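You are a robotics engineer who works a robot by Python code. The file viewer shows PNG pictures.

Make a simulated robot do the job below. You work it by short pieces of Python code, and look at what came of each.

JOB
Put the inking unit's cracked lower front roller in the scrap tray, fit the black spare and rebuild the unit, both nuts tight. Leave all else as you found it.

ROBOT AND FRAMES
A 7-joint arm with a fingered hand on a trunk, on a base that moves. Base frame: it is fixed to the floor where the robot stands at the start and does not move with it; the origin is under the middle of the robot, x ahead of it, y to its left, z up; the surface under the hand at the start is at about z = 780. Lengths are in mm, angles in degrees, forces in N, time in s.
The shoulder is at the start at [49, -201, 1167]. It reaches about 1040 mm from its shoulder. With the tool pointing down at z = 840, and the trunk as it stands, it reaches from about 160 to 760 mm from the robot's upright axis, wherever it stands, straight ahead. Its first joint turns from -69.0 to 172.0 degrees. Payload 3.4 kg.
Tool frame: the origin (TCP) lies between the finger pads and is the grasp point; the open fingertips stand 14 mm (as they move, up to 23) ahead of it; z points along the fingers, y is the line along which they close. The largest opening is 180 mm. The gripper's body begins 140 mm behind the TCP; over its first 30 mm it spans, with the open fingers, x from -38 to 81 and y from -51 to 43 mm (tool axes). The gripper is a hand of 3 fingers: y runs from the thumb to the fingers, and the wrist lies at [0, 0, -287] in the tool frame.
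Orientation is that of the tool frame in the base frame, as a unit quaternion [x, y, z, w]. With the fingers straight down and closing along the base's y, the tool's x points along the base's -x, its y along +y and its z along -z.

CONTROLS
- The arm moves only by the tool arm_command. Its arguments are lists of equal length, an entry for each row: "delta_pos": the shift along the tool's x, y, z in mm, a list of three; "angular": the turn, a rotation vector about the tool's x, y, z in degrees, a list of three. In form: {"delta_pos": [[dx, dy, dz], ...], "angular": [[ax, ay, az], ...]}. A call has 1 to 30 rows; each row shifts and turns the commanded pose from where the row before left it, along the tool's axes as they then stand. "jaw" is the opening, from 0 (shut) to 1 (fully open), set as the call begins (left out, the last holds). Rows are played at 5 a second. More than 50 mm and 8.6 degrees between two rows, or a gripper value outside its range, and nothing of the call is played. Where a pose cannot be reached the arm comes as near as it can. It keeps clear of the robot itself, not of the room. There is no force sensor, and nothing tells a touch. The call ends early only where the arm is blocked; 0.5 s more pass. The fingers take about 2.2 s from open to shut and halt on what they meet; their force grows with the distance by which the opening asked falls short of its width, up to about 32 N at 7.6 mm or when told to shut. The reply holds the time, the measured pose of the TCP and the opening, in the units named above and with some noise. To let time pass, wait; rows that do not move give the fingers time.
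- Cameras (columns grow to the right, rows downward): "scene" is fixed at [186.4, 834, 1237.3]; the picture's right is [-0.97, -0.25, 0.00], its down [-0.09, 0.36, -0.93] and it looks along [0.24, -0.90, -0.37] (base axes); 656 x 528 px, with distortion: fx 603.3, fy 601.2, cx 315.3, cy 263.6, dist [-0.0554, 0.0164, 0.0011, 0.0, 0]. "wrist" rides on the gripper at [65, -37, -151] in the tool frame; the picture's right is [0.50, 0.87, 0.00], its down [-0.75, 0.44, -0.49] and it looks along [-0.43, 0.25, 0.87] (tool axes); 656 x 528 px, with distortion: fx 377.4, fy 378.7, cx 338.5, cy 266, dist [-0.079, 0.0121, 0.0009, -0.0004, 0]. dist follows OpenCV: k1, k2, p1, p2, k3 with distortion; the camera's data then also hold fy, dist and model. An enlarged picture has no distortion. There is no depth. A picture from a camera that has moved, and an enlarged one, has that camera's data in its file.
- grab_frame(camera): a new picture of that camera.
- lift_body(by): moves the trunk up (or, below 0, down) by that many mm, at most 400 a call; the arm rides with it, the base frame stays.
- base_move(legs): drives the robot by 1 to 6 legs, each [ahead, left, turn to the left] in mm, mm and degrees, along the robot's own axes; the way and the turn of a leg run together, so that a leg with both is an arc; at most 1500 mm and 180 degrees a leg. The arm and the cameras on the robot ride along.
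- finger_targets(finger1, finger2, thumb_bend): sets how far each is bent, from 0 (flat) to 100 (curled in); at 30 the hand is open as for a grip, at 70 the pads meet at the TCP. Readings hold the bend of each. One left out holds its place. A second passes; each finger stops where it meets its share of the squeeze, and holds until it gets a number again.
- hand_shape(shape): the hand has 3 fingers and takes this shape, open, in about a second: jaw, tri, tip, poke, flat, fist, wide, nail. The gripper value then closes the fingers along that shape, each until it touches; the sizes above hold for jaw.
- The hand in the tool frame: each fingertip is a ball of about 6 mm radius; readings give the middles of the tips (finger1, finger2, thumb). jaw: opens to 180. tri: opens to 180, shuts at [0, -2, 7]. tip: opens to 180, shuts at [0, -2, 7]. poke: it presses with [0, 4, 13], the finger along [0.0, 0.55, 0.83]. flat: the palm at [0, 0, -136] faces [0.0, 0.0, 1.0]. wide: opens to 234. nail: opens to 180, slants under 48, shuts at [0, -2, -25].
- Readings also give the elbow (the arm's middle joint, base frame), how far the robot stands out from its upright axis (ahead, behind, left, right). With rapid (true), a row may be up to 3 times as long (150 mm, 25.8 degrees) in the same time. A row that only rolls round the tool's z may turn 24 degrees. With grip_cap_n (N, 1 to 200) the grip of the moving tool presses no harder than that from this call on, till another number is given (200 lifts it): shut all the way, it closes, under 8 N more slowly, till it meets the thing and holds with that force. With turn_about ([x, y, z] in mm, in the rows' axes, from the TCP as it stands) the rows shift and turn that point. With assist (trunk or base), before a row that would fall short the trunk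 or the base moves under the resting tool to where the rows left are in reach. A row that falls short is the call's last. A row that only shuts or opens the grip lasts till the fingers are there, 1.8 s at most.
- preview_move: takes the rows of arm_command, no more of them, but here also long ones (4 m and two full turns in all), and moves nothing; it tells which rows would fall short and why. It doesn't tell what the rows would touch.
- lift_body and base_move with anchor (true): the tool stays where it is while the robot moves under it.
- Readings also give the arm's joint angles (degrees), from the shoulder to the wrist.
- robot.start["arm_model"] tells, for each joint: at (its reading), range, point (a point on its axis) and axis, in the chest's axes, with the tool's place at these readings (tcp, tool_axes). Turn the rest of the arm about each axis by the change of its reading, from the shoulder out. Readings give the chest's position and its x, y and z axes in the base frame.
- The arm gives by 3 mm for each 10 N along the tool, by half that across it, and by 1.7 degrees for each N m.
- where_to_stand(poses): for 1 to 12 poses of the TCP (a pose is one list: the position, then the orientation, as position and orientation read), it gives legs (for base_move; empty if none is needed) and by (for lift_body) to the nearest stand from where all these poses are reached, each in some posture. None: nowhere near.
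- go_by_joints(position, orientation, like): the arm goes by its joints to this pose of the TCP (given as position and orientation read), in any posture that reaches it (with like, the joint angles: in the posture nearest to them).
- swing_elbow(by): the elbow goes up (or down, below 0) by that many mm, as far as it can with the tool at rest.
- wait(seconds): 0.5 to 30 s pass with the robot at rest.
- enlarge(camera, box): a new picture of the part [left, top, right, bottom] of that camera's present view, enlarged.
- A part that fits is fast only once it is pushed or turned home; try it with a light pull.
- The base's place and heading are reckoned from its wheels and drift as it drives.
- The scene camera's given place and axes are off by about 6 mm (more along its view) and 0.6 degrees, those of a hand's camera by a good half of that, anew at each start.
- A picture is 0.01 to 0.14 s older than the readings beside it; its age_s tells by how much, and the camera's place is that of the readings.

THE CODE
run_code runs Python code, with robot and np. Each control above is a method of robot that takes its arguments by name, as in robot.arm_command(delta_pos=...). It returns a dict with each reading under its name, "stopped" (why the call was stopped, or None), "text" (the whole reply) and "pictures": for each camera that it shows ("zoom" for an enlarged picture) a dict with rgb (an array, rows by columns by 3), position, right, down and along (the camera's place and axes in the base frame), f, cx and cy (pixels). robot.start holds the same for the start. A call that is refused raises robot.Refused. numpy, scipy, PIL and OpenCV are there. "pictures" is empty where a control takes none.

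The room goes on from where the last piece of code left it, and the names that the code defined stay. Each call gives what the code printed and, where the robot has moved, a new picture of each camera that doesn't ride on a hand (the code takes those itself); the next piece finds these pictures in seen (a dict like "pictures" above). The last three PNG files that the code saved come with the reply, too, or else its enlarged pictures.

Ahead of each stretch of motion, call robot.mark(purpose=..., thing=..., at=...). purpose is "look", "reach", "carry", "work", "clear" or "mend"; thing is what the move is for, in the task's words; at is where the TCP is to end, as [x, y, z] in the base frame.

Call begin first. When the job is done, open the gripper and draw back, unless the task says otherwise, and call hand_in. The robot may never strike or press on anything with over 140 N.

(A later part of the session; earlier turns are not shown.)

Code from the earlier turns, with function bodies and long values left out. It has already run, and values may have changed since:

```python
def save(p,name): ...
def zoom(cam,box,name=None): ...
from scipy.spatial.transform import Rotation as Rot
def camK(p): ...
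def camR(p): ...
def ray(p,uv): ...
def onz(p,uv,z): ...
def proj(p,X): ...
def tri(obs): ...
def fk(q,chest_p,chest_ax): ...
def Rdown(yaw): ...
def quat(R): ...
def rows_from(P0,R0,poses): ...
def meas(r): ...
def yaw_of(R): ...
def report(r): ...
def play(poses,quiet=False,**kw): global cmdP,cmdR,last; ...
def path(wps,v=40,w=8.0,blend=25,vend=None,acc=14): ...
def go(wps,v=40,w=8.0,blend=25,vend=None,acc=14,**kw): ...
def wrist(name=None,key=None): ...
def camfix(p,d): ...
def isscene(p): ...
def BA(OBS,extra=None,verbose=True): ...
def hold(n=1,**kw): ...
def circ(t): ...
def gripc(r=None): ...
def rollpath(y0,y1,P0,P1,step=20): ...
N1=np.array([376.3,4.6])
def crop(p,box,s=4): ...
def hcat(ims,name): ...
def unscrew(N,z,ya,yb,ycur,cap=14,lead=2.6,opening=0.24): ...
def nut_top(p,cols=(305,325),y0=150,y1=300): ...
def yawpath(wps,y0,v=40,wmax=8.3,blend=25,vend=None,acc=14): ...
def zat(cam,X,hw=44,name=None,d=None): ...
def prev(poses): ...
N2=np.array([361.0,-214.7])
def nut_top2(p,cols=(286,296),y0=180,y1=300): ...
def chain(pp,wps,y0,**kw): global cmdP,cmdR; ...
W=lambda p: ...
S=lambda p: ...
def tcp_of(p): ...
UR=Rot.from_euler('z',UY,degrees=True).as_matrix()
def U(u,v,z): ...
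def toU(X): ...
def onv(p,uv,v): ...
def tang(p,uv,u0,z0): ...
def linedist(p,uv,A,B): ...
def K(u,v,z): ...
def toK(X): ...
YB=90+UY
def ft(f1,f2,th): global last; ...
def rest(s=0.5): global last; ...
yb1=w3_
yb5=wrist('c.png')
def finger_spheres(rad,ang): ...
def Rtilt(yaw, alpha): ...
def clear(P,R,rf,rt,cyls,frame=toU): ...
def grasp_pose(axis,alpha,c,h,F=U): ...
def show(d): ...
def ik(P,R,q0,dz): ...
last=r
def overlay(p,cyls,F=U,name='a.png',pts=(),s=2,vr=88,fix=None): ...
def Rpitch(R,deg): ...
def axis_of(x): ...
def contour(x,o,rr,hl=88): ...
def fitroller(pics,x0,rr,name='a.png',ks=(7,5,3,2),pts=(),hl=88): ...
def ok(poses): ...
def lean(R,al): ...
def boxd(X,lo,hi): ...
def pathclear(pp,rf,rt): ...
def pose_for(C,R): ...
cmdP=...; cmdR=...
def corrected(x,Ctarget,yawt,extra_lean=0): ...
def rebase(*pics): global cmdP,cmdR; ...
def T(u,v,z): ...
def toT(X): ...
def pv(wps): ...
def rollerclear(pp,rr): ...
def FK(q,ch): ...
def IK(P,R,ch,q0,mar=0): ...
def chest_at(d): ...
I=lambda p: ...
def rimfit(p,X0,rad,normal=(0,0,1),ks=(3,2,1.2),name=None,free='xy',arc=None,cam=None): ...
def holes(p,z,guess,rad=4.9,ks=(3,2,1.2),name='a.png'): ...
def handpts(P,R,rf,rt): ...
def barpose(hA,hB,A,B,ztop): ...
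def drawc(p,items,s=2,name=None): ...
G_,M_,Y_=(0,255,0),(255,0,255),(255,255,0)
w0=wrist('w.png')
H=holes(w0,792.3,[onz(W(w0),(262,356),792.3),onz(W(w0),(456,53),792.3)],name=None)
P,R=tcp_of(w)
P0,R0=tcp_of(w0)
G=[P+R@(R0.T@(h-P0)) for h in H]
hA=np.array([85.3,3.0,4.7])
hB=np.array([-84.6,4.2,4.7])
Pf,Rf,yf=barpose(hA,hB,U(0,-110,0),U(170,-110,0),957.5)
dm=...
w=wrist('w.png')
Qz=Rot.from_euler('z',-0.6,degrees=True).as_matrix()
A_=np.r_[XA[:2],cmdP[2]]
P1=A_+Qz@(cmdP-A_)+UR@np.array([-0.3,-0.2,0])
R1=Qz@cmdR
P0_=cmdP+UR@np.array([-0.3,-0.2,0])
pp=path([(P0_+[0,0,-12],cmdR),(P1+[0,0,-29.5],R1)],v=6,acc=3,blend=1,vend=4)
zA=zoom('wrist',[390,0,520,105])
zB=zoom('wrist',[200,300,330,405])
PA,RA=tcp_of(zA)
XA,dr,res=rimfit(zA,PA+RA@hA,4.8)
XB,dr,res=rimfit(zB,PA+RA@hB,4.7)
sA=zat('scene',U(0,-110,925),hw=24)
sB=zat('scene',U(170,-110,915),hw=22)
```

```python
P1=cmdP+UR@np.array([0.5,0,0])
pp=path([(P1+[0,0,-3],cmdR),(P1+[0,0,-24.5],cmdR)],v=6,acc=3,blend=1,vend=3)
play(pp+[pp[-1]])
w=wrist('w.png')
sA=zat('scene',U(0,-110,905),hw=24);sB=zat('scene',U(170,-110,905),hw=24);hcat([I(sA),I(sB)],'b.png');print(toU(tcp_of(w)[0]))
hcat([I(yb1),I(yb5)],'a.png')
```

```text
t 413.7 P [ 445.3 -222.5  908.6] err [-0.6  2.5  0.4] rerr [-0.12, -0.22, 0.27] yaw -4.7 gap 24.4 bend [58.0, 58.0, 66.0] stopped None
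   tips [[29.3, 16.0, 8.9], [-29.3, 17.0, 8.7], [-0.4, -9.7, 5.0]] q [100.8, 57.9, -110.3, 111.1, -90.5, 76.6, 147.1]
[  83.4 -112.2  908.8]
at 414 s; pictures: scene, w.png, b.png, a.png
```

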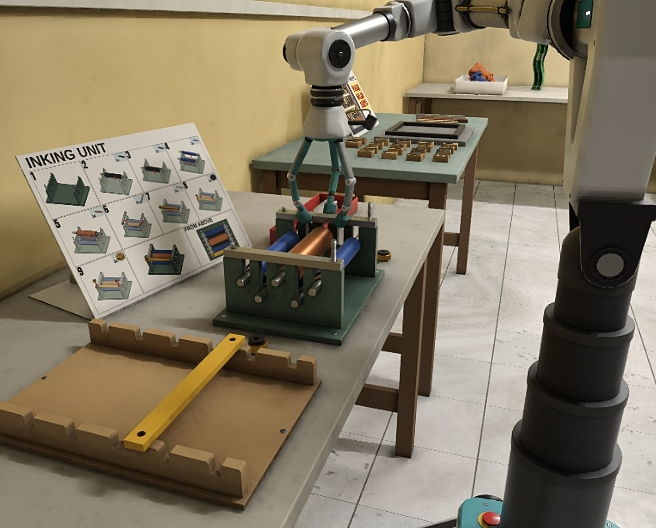

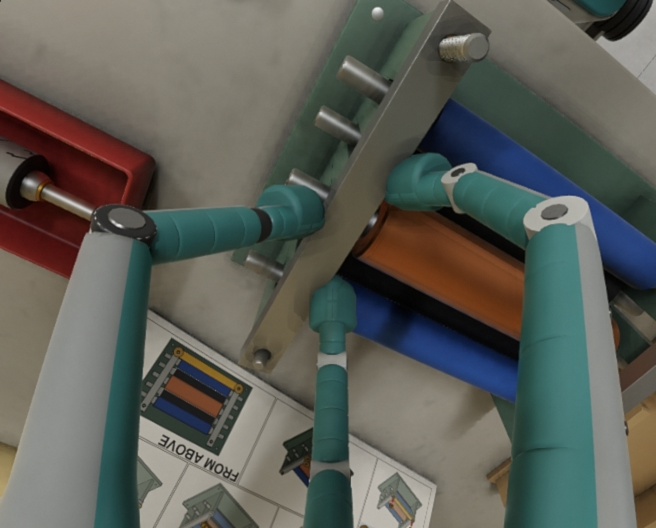

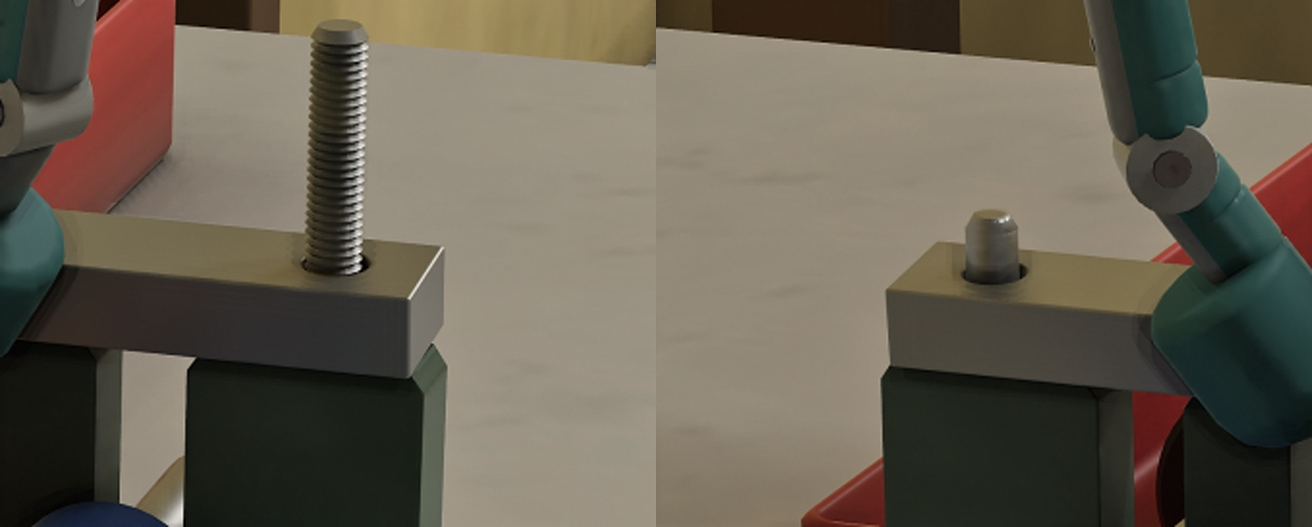

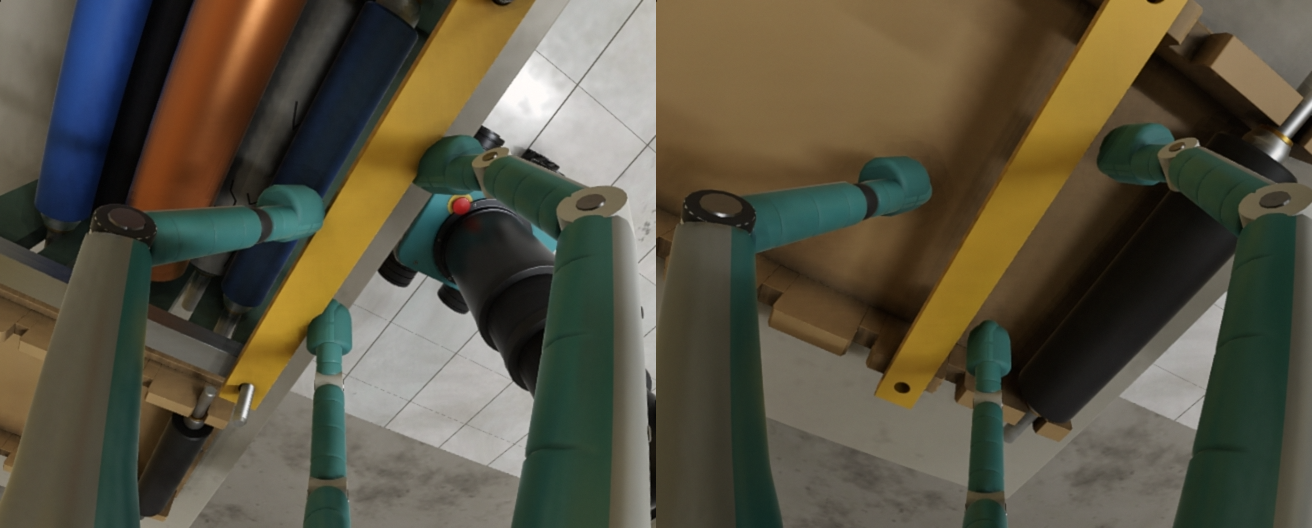

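```python
robot.mark(purpose='clear',thing='far grey bar',at=(cmdP+[0,0,40]).tolist())
ft(47,47,62)
P_,R_=tcp_of(yb5);hy=onz(W(yb5),(246,387),834.5);print(toK(hy))
Rg=Rdown(YB);Cy=K(89,0,834.5);Pt=Cy-Rg@np.array([-9,6,3.5])
robot.mark(purpose='reach',thing='yellow bar',at=Pt.tolist())
pp=path([(cmdP+[0,0,30],cmdR),(U(88,-60,968),Rdown(10)),(U(95,140,968),Rdown(52)),(np.r_[Pt[:2]+[-3,-35],935],Rdown(78)),(np.r_[Pt[:2],880],Rg)],v=44,w=8.3,acc=10,blend=25)
print(len(pp),pathclear(pp,58,24));assert ok(pp+[(Pt,Rg)])
play(pp+[pp[-1]])
w=wrist('w.png');H=holes(w,834.5,[K(89,-110,0),K(89,110,0)],ks=(6,4,3,2,1.2))
```

```text
t 414.8 P [ 444.6 -222.5  907.3] err [-1.3  2.5 -0.9] rerr [-0.12, -0.11, 0.39] yaw -4.6 gap 58.3 bend [47.0, 47.0, 62.0] stopped None
   tips [[49.4, 29.5, 7.3], [-49.8, 29.2, 8.0], [0.0, -24.2, 7.5]] q [100.6, 57.9, -110.4, 111.1, -90.7, 76.5, 147.1]
[ 91.6 112.8 834.5]
18 (np.float64(10.5), 'plateR', 0)
t 418.9 P [491.4 261.7 876.2] err [-1.5  3.1 -3.8] rerr [-0.25, -0.07, 0.24] yaw 86.3 gap 58.5 bend [47.0, 47.0, 62.0] stopped None
   tips [[49.4, 29.5, 7.3], [-49.8, 29.2, 8.0], [0.4, -25.6, 7.1]] q [88.8, -14.7, -103.2, 54.2, -85.2, 78.4, 72.4]
[481.3 158.4 834.5] U [ 94.2 270.3 834.5] tool [103.3   2.3  43.1] -0.3 0.07
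[496.4 377.7 834.5] U [ 94.1 490.1 834.5] tool [-116.5    2.1   42.1] -0.25 0.08
  len 219.8 ang 86.06 tcp [490.6 261.5 877.1]
at 419 s; pictures: scene, w.png, a.png
```

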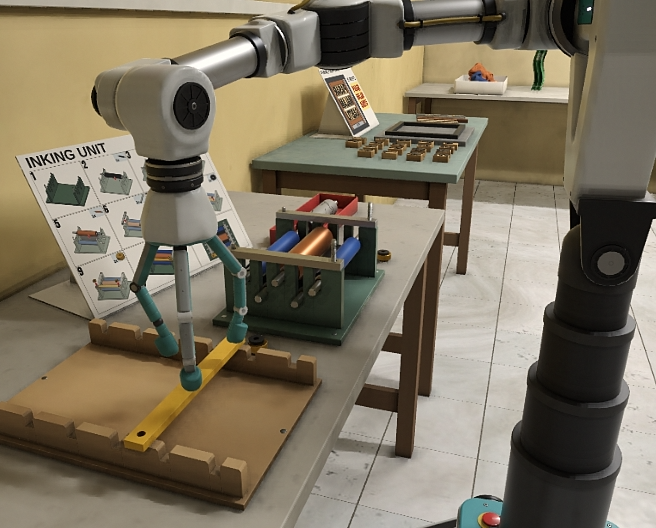

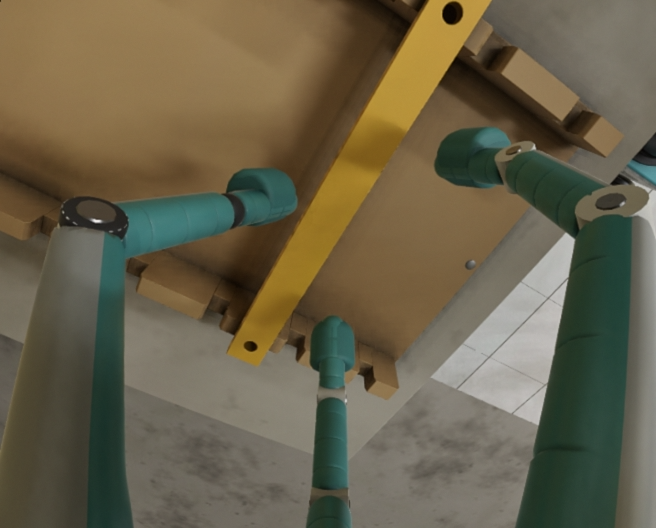

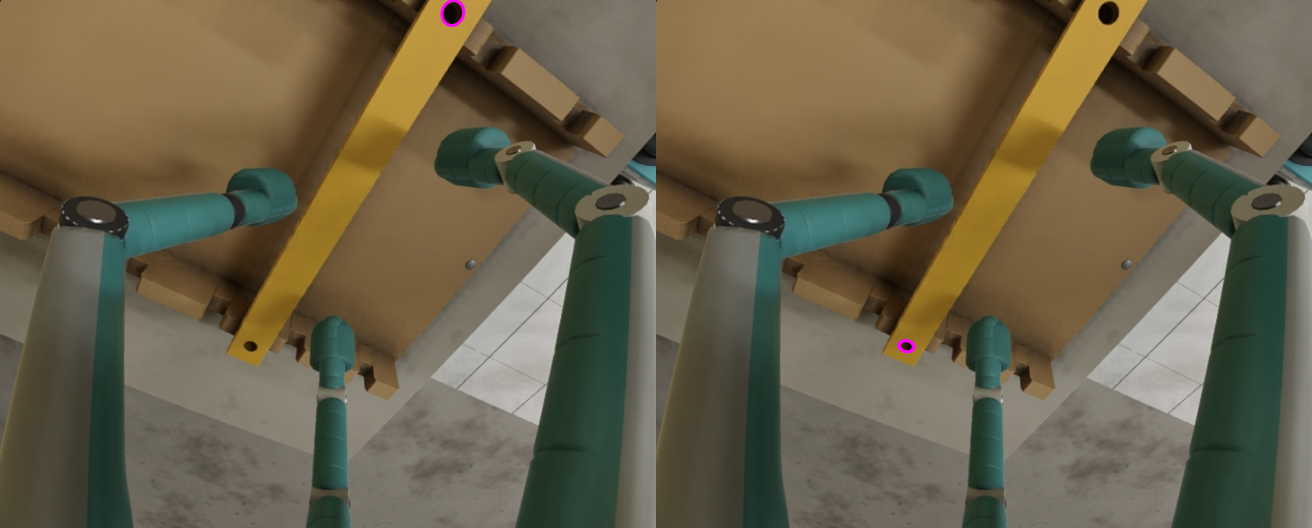

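```python
Pg=cmdP+cmdR@np.array([2.4,-3.0,40.0]);Rg=cmdR
pp=path([(Pg+[0,0,20],Rg),(Pg,Rg)],v=16,vend=4,acc=8,blend=8);assert ok(pp)
play(pp+[pp[-1]])
w=wrist('w.png');H=holes(w,834.5,H);P,R=tcp_of(w);c_=R.T@((H[0]+H[1])/2-P);print(c_)
if abs(c_[0]+9)<3.5 and 3<c_[1]<8 and 0.5<c_[2]<4.5 and abs(np.linalg.norm(H[1]-H[0])-220)<1.5:
    n_=round(55.5+(6.5-c_[1])*0.9,1);print(n_)
    ft(n_,n_,78);rest(1.0)
    w0=wrist('w.png');H=holes(w0,834.5,H,ks=(4,3,2,1.2))
```

```text
t 420.0 P [492.  259.2 838.1] err [-3.8  3.2 -1.9] rerr [-0.25, -0.07, 0.24] yaw 86.3 gap 58.5 bend [47.0, 47.0, 62.0] stopped None
   tips [[49.4, 29.5, 7.3], [-49.8, 29.2, 8.0], [0.4, -25.6, 7.1]] q [85.5, -15.0, -105.1, 52.3, -86.8, 75.8, 71.4]
[481.9 158.  834.5] U [ 94.8 269.9 834.5] tool [100.6   4.7   5.9] -0.23 0.07
[497.2 379.  834.5] U [ 94.8 491.5 834.5] tool [-121.     4.3    5.1] -0.23 0.07
  len 221.6 ang 86.03 tcp [493.3 258.  840.1]
[-10.2   4.5   5.5]
at 420 s; pictures: scene, w.png, a.png
```

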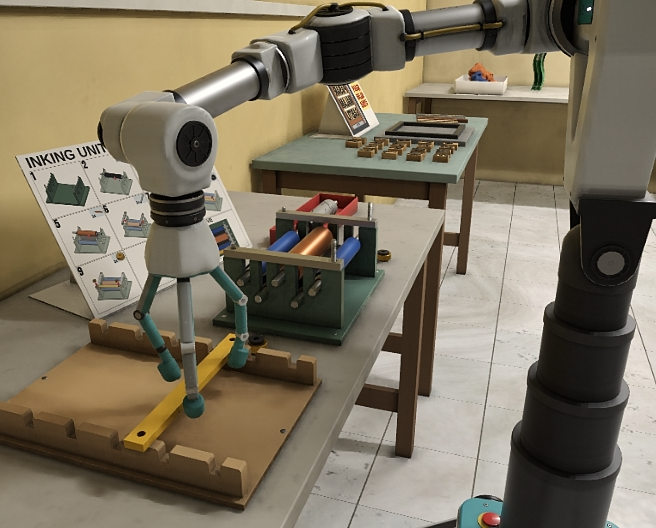

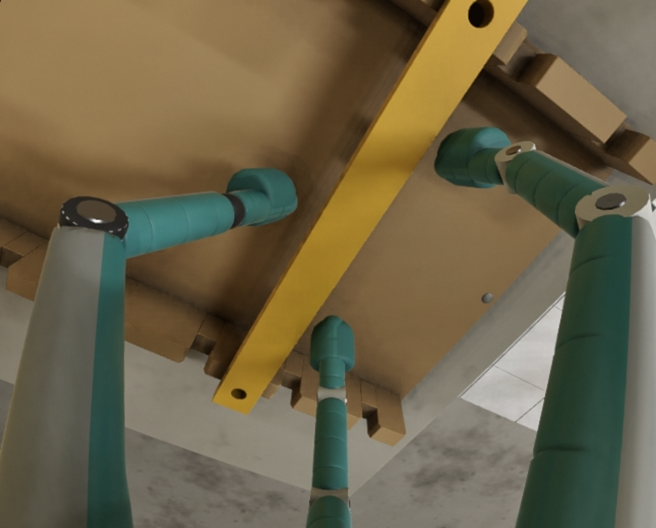

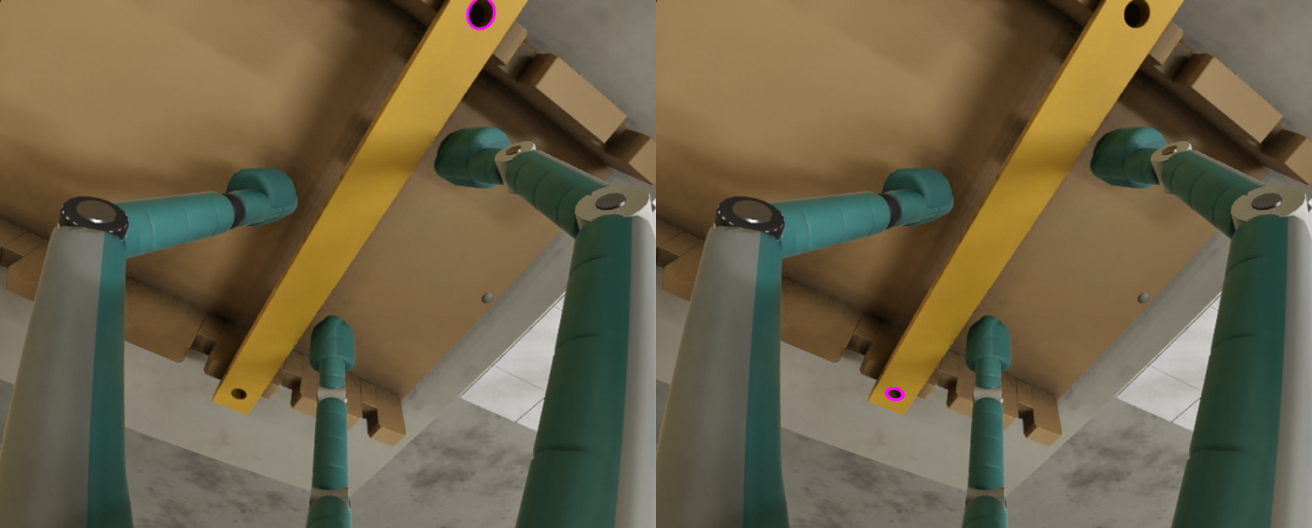

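```python
play([(cmdP+[0,0,-2.0],cmdR)]*2,quiet=True)
ft(57,57,78);rest(1.0)
w0=wrist('w.png');H=holes(w0,834.5,H,ks=(4,3,2,1.2),name=None)
tp=np.array(last['fingertips']);gap=tp[:2,1].mean()-tp[2,1];print(gap)
assert gap<32
robot.mark(purpose='carry',thing='yellow bar',at=U(6,-10,916).tolist())
pp=path([(cmdP+[0,0,45],cmdR)],v=18,acc=5,vend=14);assert ok(pp)
play(pp+[pp[-1]])
w=wrist('w.png');P,R=tcp_of(w);P0,R0=tcp_of(w0)
G=[P+R@(R0.T@(h-P0)) for h in H];H2=holes(w,np.mean([g[2] for g in G]),G);zs=zat('scene',P,hw=100,name='z.png')
```

```text
t 421.8 P [493.5 260.8 836.8] err [-2.3  4.8 -1.2] rerr [-0.17, -0.16, 0.32] yaw 86.4 gap 30.8 bend [56.0, 55.0, 66.0] stopped None
   tips [[33.1, 19.8, 7.8], [-34.4, 19.9, 7.9], [-0.6, -12.0, 4.8]] q [85.2, -15.1, -105.2, 52.0, -86.9, 75.6, 71.3]
t 422.8 P [493.6 260.8 836.8] err [-2.2  4.8 -1.2] rerr [-0.17, -0.16, 0.32] yaw 86.4 gap 30.8 bend [56.0, 56.0, 66.0] stopped None
   tips [[32.2, 19.3, 8.0], [-34.2, 17.9, 7.6], [-0.5, -13.5, 6.2]] q [85.2, -15.1, -105.2, 52.0, -86.9, 75.6, 71.3]
[483.4 158.8 834.5] U [ 96.3 270.9 834.5] tool [101.4   3.2   3.8] -0.15 0.04
[499.4 380.1 834.5] U [ 97.  492.7 834.5] tool [-120.4    1.8    2.8] -0.24 0.08
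  len 221.8 ang 85.86 tcp [493.3 259.8 837.8]
32.1
Traceback (most recent call last):
  File "code186", line 5, in <module>
    assert gap<32
           ^^^^^^
AssertionError
at 423 s; pictures: scene, w.png
```

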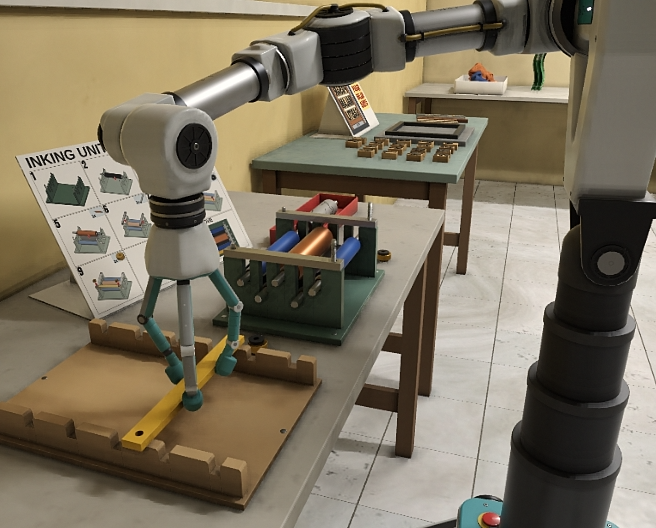

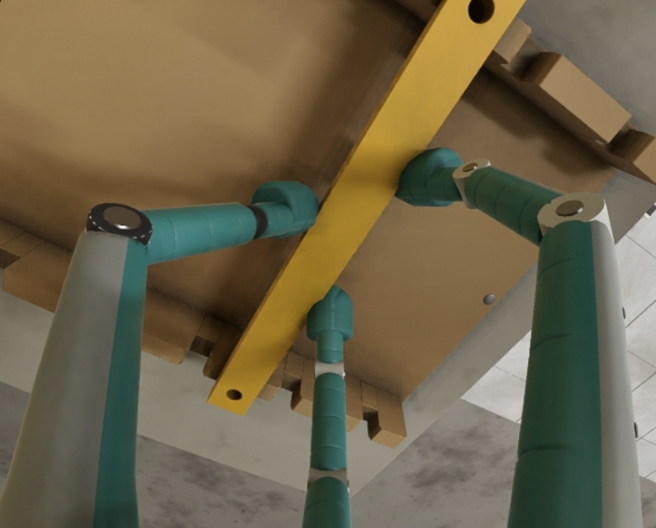

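```python
robot.mark(purpose='carry',thing='yellow bar',at=U(3,-10,916).tolist())
pp=path([(cmdP+[0,0,45],cmdR)],v=18,acc=5,vend=14);assert ok(pp)
play(pp+[pp[-1]])
w=wrist('w.png');P,R=tcp_of(w);P0,R0=tcp_of(w0)
G=[P+R@(R0.T@(h-P0)) for h in H];H2=holes(w,np.mean([g[2] for g in G]),G);zs=zat('scene',P,hw=100,name='z.png')
```

```text
t 424.7 P [493.  259.4 882.6] err [-2.8  3.4 -0.4] rerr [-0.25, -0.23, 0.24] yaw 86.3 gap 30.5 bend [56.0, 56.0, 66.0] stopped None
   tips [[32.5, 18.0, 7.9], [-34.2, 17.9, 7.6], [-0.5, -13.5, 6.2]] q [89.2, -14.1, -102.9, 54.7, -85.1, 78.7, 72.3]
[483.1 158.8 879.7] U [ 96.  270.8 879.7] tool [101.3   3.6   3.8] -0.09 0.04
[500.6 379.3 879.7] U [ 98.1 492.  879.7] tool [-119.9    0.8    2.7] -0.21 0.08
  len 221.2 ang 85.48 tcp [493.4 259.6 883. ]
at 425 s; pictures: scene, w.png, a.png, z.png
```

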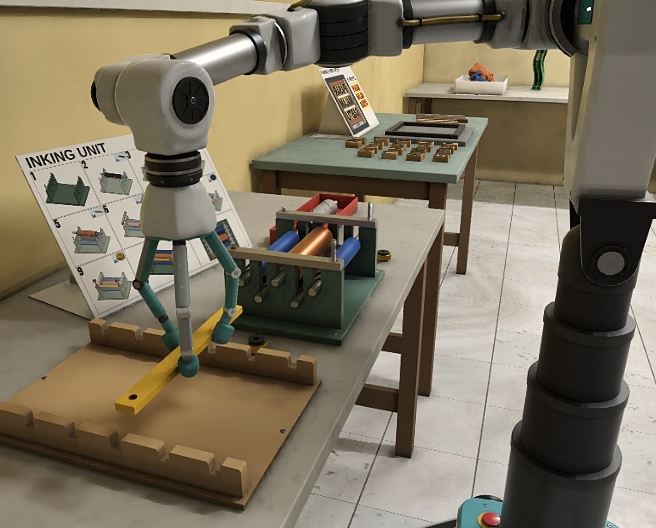

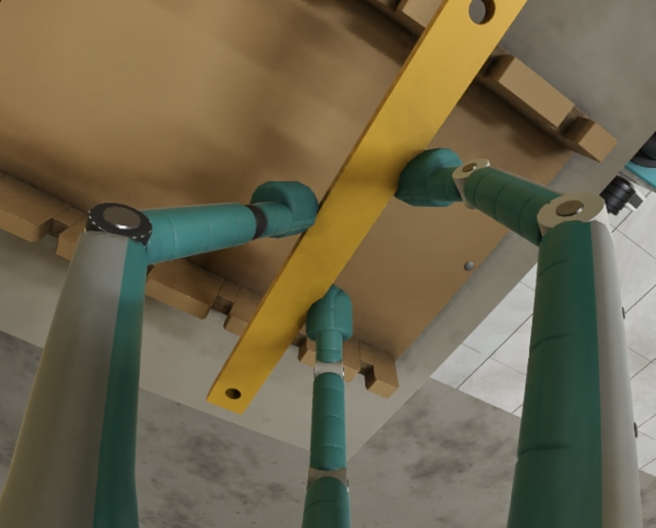

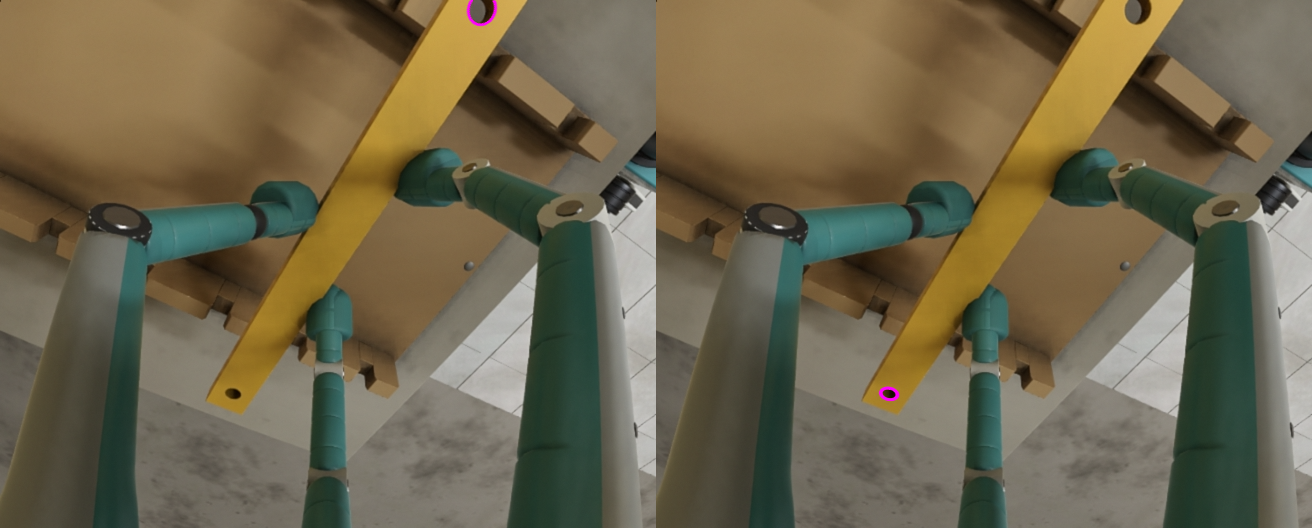

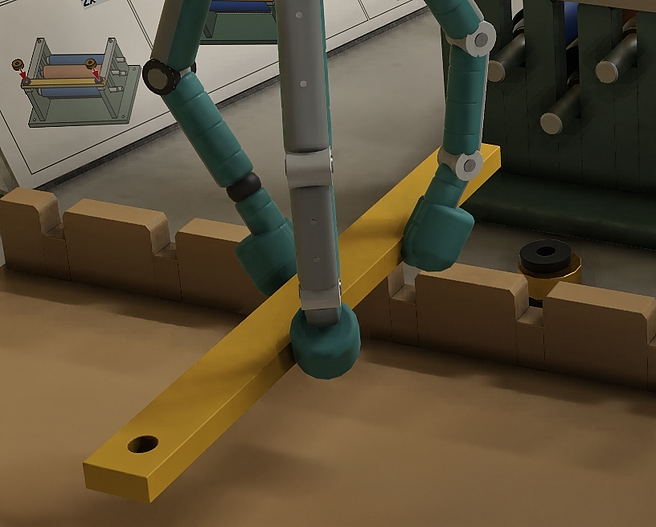

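```python
hA=np.array([101.1,3.4,2.8]);hB=np.array([-119,0.6,2.2])
Pf,Rf,yf=barpose(hA,hB,np.r_[N2,0],np.r_[N1,0],955);print(toU(Pf),yf)
pp=path([(np.array([475,215,965.]),Rf),(U(40,130,980),Rf),(Pf+[2,10,18],Rf),(Pf,Rf)],v=34,acc=8,blend=22,vend=5);print(len(pp),pathclear(pp,38,13));assert ok(pp+[(Pf-[0,0,45],Rf)])
dm=min(min(boxd(np.array([toU(P_+R_@np.array([x_,2,13])) for x_ in np.linspace(-135,116,40)]),lo,hi).min() for lo,hi in (((-16,106,780),(16,114,938)),((-25,100,780),(195,120,912)))) for P_,R_ in pp);print(dm)
play(pp+[pp[-1]])
w=wrist('w.png')
def ymeas():
    global zA,zB,XA,XB,sA,sB
    zA=zoom('wrist',[415,0,545,105]);zB=zoom('wrist',[170,335,300,440]);PA,RA=tcp_of(zA)
    XA,dr,res=rimfit(zA,PA+RA@hA,4.8);XB,dr,res=rimfit(zB,PA+RA@hB,4.7);print(toU(XA),toU(XB),RA.T@(XA-PA),RA.T@(XB-PA),np.linalg.norm(XA-XB))
    sA=zat('scene',U(0,-110,940),hw=22);sB=zat('scene',U(0,110,940),hw=26);hcat([I(sA),I(sB)],'b.png')
    it=lambda X:[(X,4.8,M_),(X-[0,0,10],4.3,M_),(np.r_[X[:2],903.3],4,G_),(np.r_[X[:2],936.5],4,G_),(np.r_[X[:2],937.7],2.5,G_)]
    hcat([drawc(zA,it(XA),s=1),drawc(zB,it(XB),s=1)],'a.png')
ymeas()
```

```text
[  2.2  -9.1 957.8] 86.73793528461579
17 (np.float64(20.2), 'stud1', 12)
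6.7999999999999545
t 429.3 P [ 369.  -112.2  957.6] err [-1.1  1.8 -0.2] rerr [-0.08, 0.08, 0.1] yaw 86.8 gap 30.2 bend [56.0, 56.0, 66.0] stopped None
   tips [[32.4, 18.4, 8.4], [-33.0, 17.3, 7.7], [-0.5, -13.5, 6.2]] q [102.0, 46.0, -103.7, 123.2, -87.6, 81.2, 79.4]
[  -1.5 -109.   955.3] [ -1.1 111.  955. ] [101.1   3.5   2.8] [-118.8    0.4    2.2] 219.92753926629604
at 429 s; pictures: scene, w.png, b.png, a.png
```

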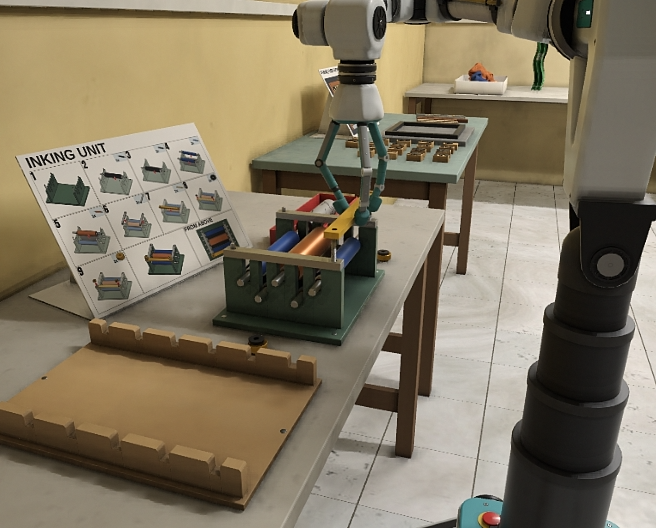

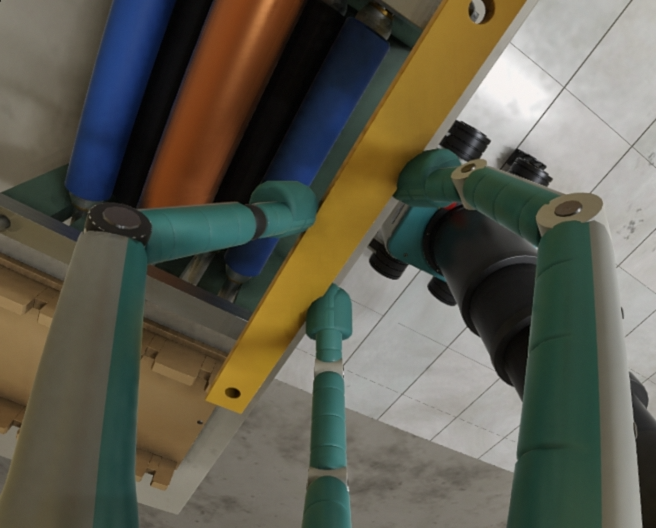

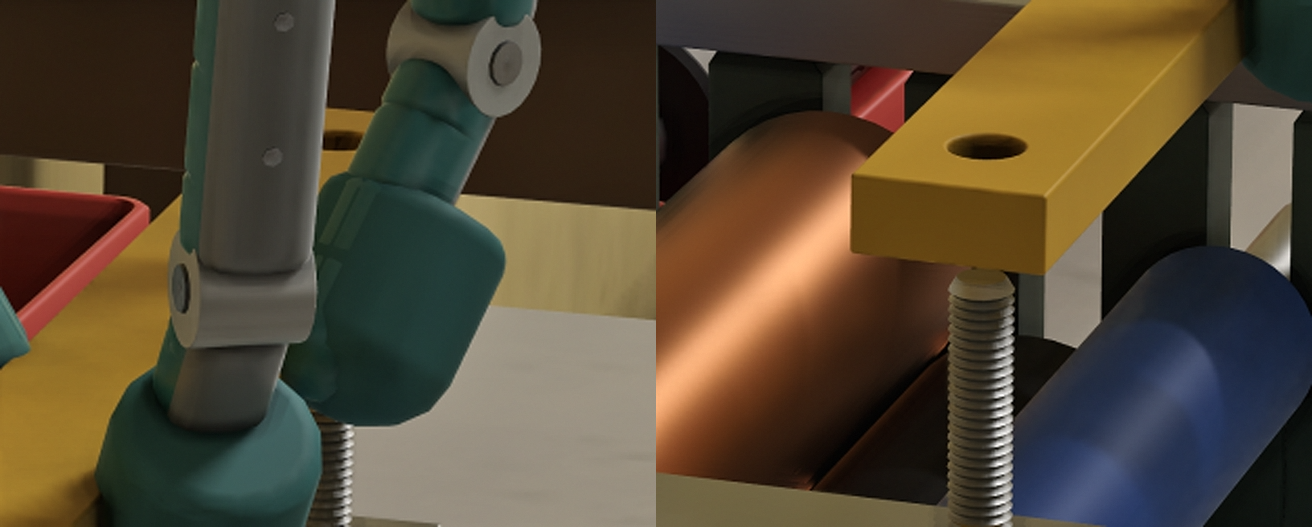

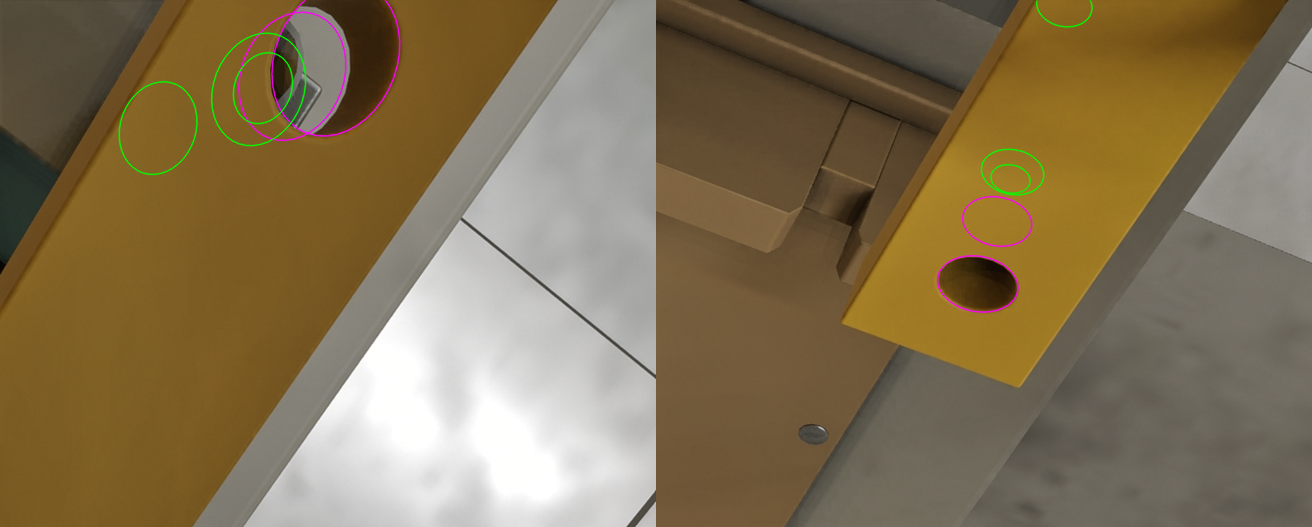

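```python
P1=cmdP+UR@np.array([1.3,-0.6,-4.5]);R1=Rdown(yaw_of(cmdR)+0.1)
play([(P1,R1)]*3);ymeas()
```

```text
t 430.0 P [ 370.2 -113.6  952.7] err [-1.2  1.  -0.6] rerr [-0.08, 0.08, 0.0] yaw 86.8 gap 30.2 bend [56.0, 56.0, 66.0] stopped None
   tips [[32.4, 18.4, 8.4], [-33.0, 17.3, 7.7], [-0.5, -13.5, 6.2]] q [101.5, 46.0, -104.0, 123.1, -88.3, 80.8, 79.3]
[   0.1 -109.1  951.3] [  0.9 110.8 951.3] [101.1   3.5   2.8] [-118.8    0.4    2.2] 219.93038988152284
at 430 s; pictures: scene, b.png, a.png
```

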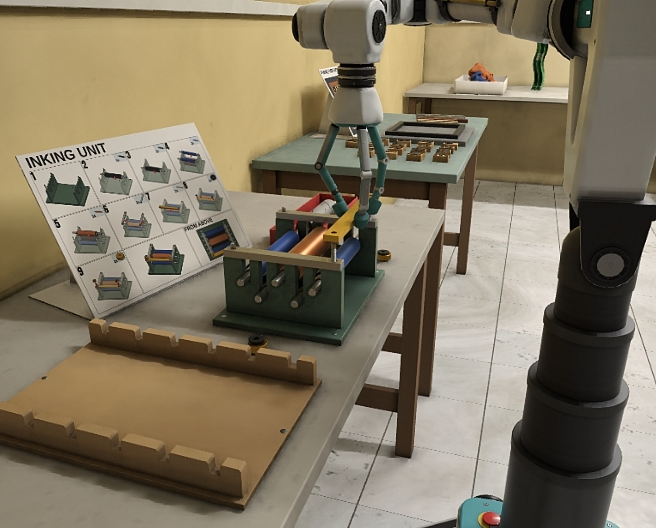

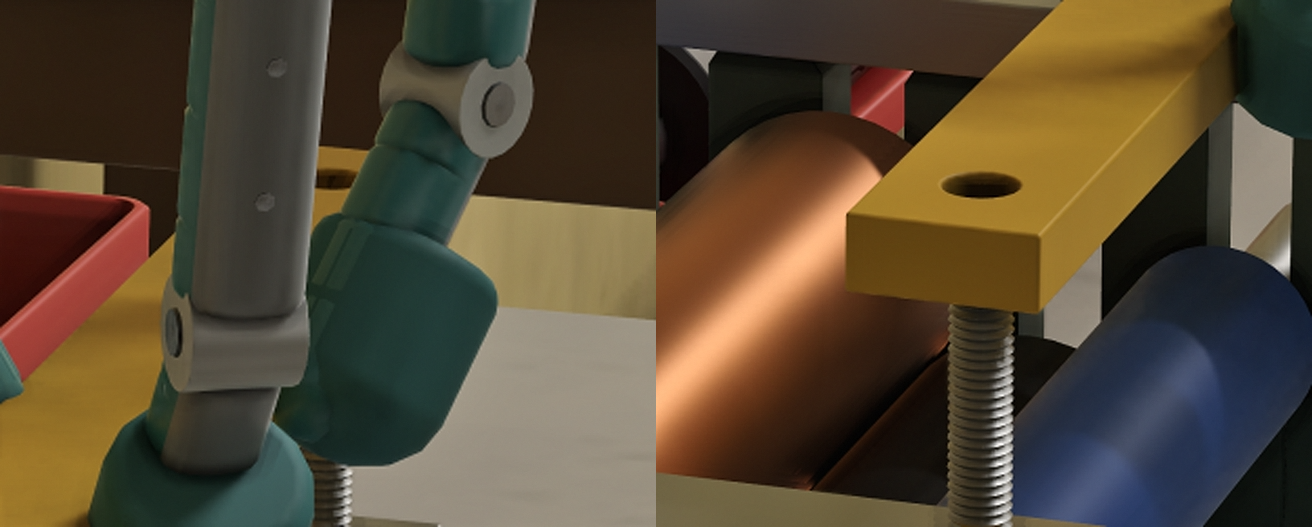

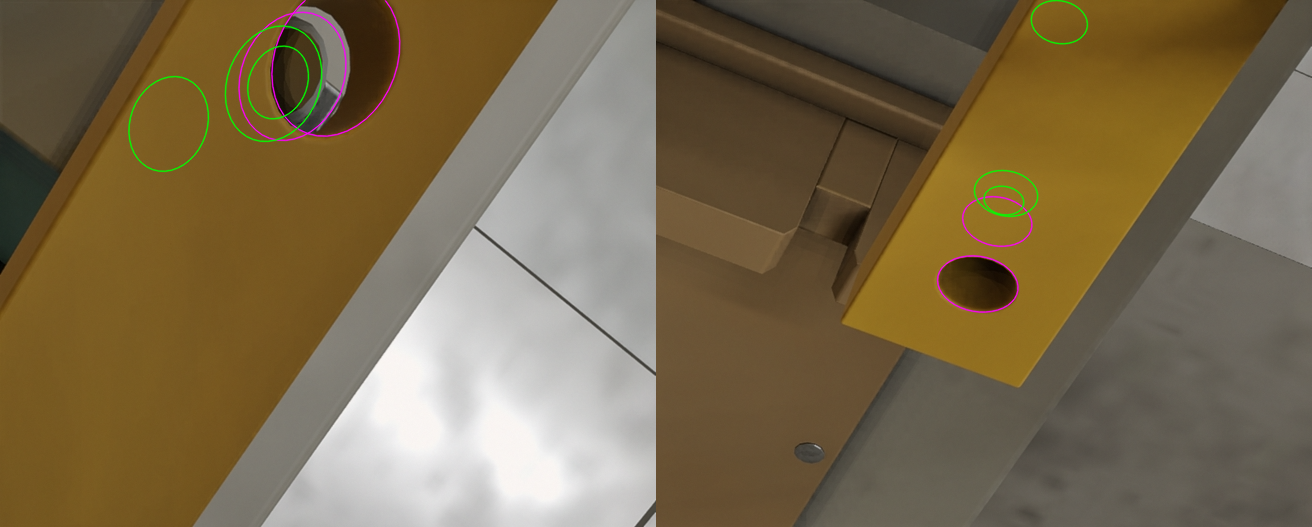

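```python
pp=path([(cmdP+[0,0,-17.0],cmdR)],v=5,acc=3,vend=5)
play(pp+[pp[-1]]);ymeas()
```

```text
t 431.2 P [ 371.  -114.4  935.9] err [-0.4  0.2 -0.4] rerr [-0.08, 0.08, 0.0] yaw 86.8 gap 30.2 bend [56.0, 56.0, 66.0] stopped None
   tips [[32.4, 18.4, 8.4], [-33.0, 17.3, 7.7], [-0.5, -13.5, 6.2]] q [99.8, 45.9, -104.8, 122.8, -90.3, 79.8, 79.4]
[   0.7 -108.9  934.2] [  1.3 111.3 934.1] [101.3   3.2   2.8] [-118.9    0.3    2.2] 220.18403784298255
at 431 s; pictures: scene, b.png, a.png
```

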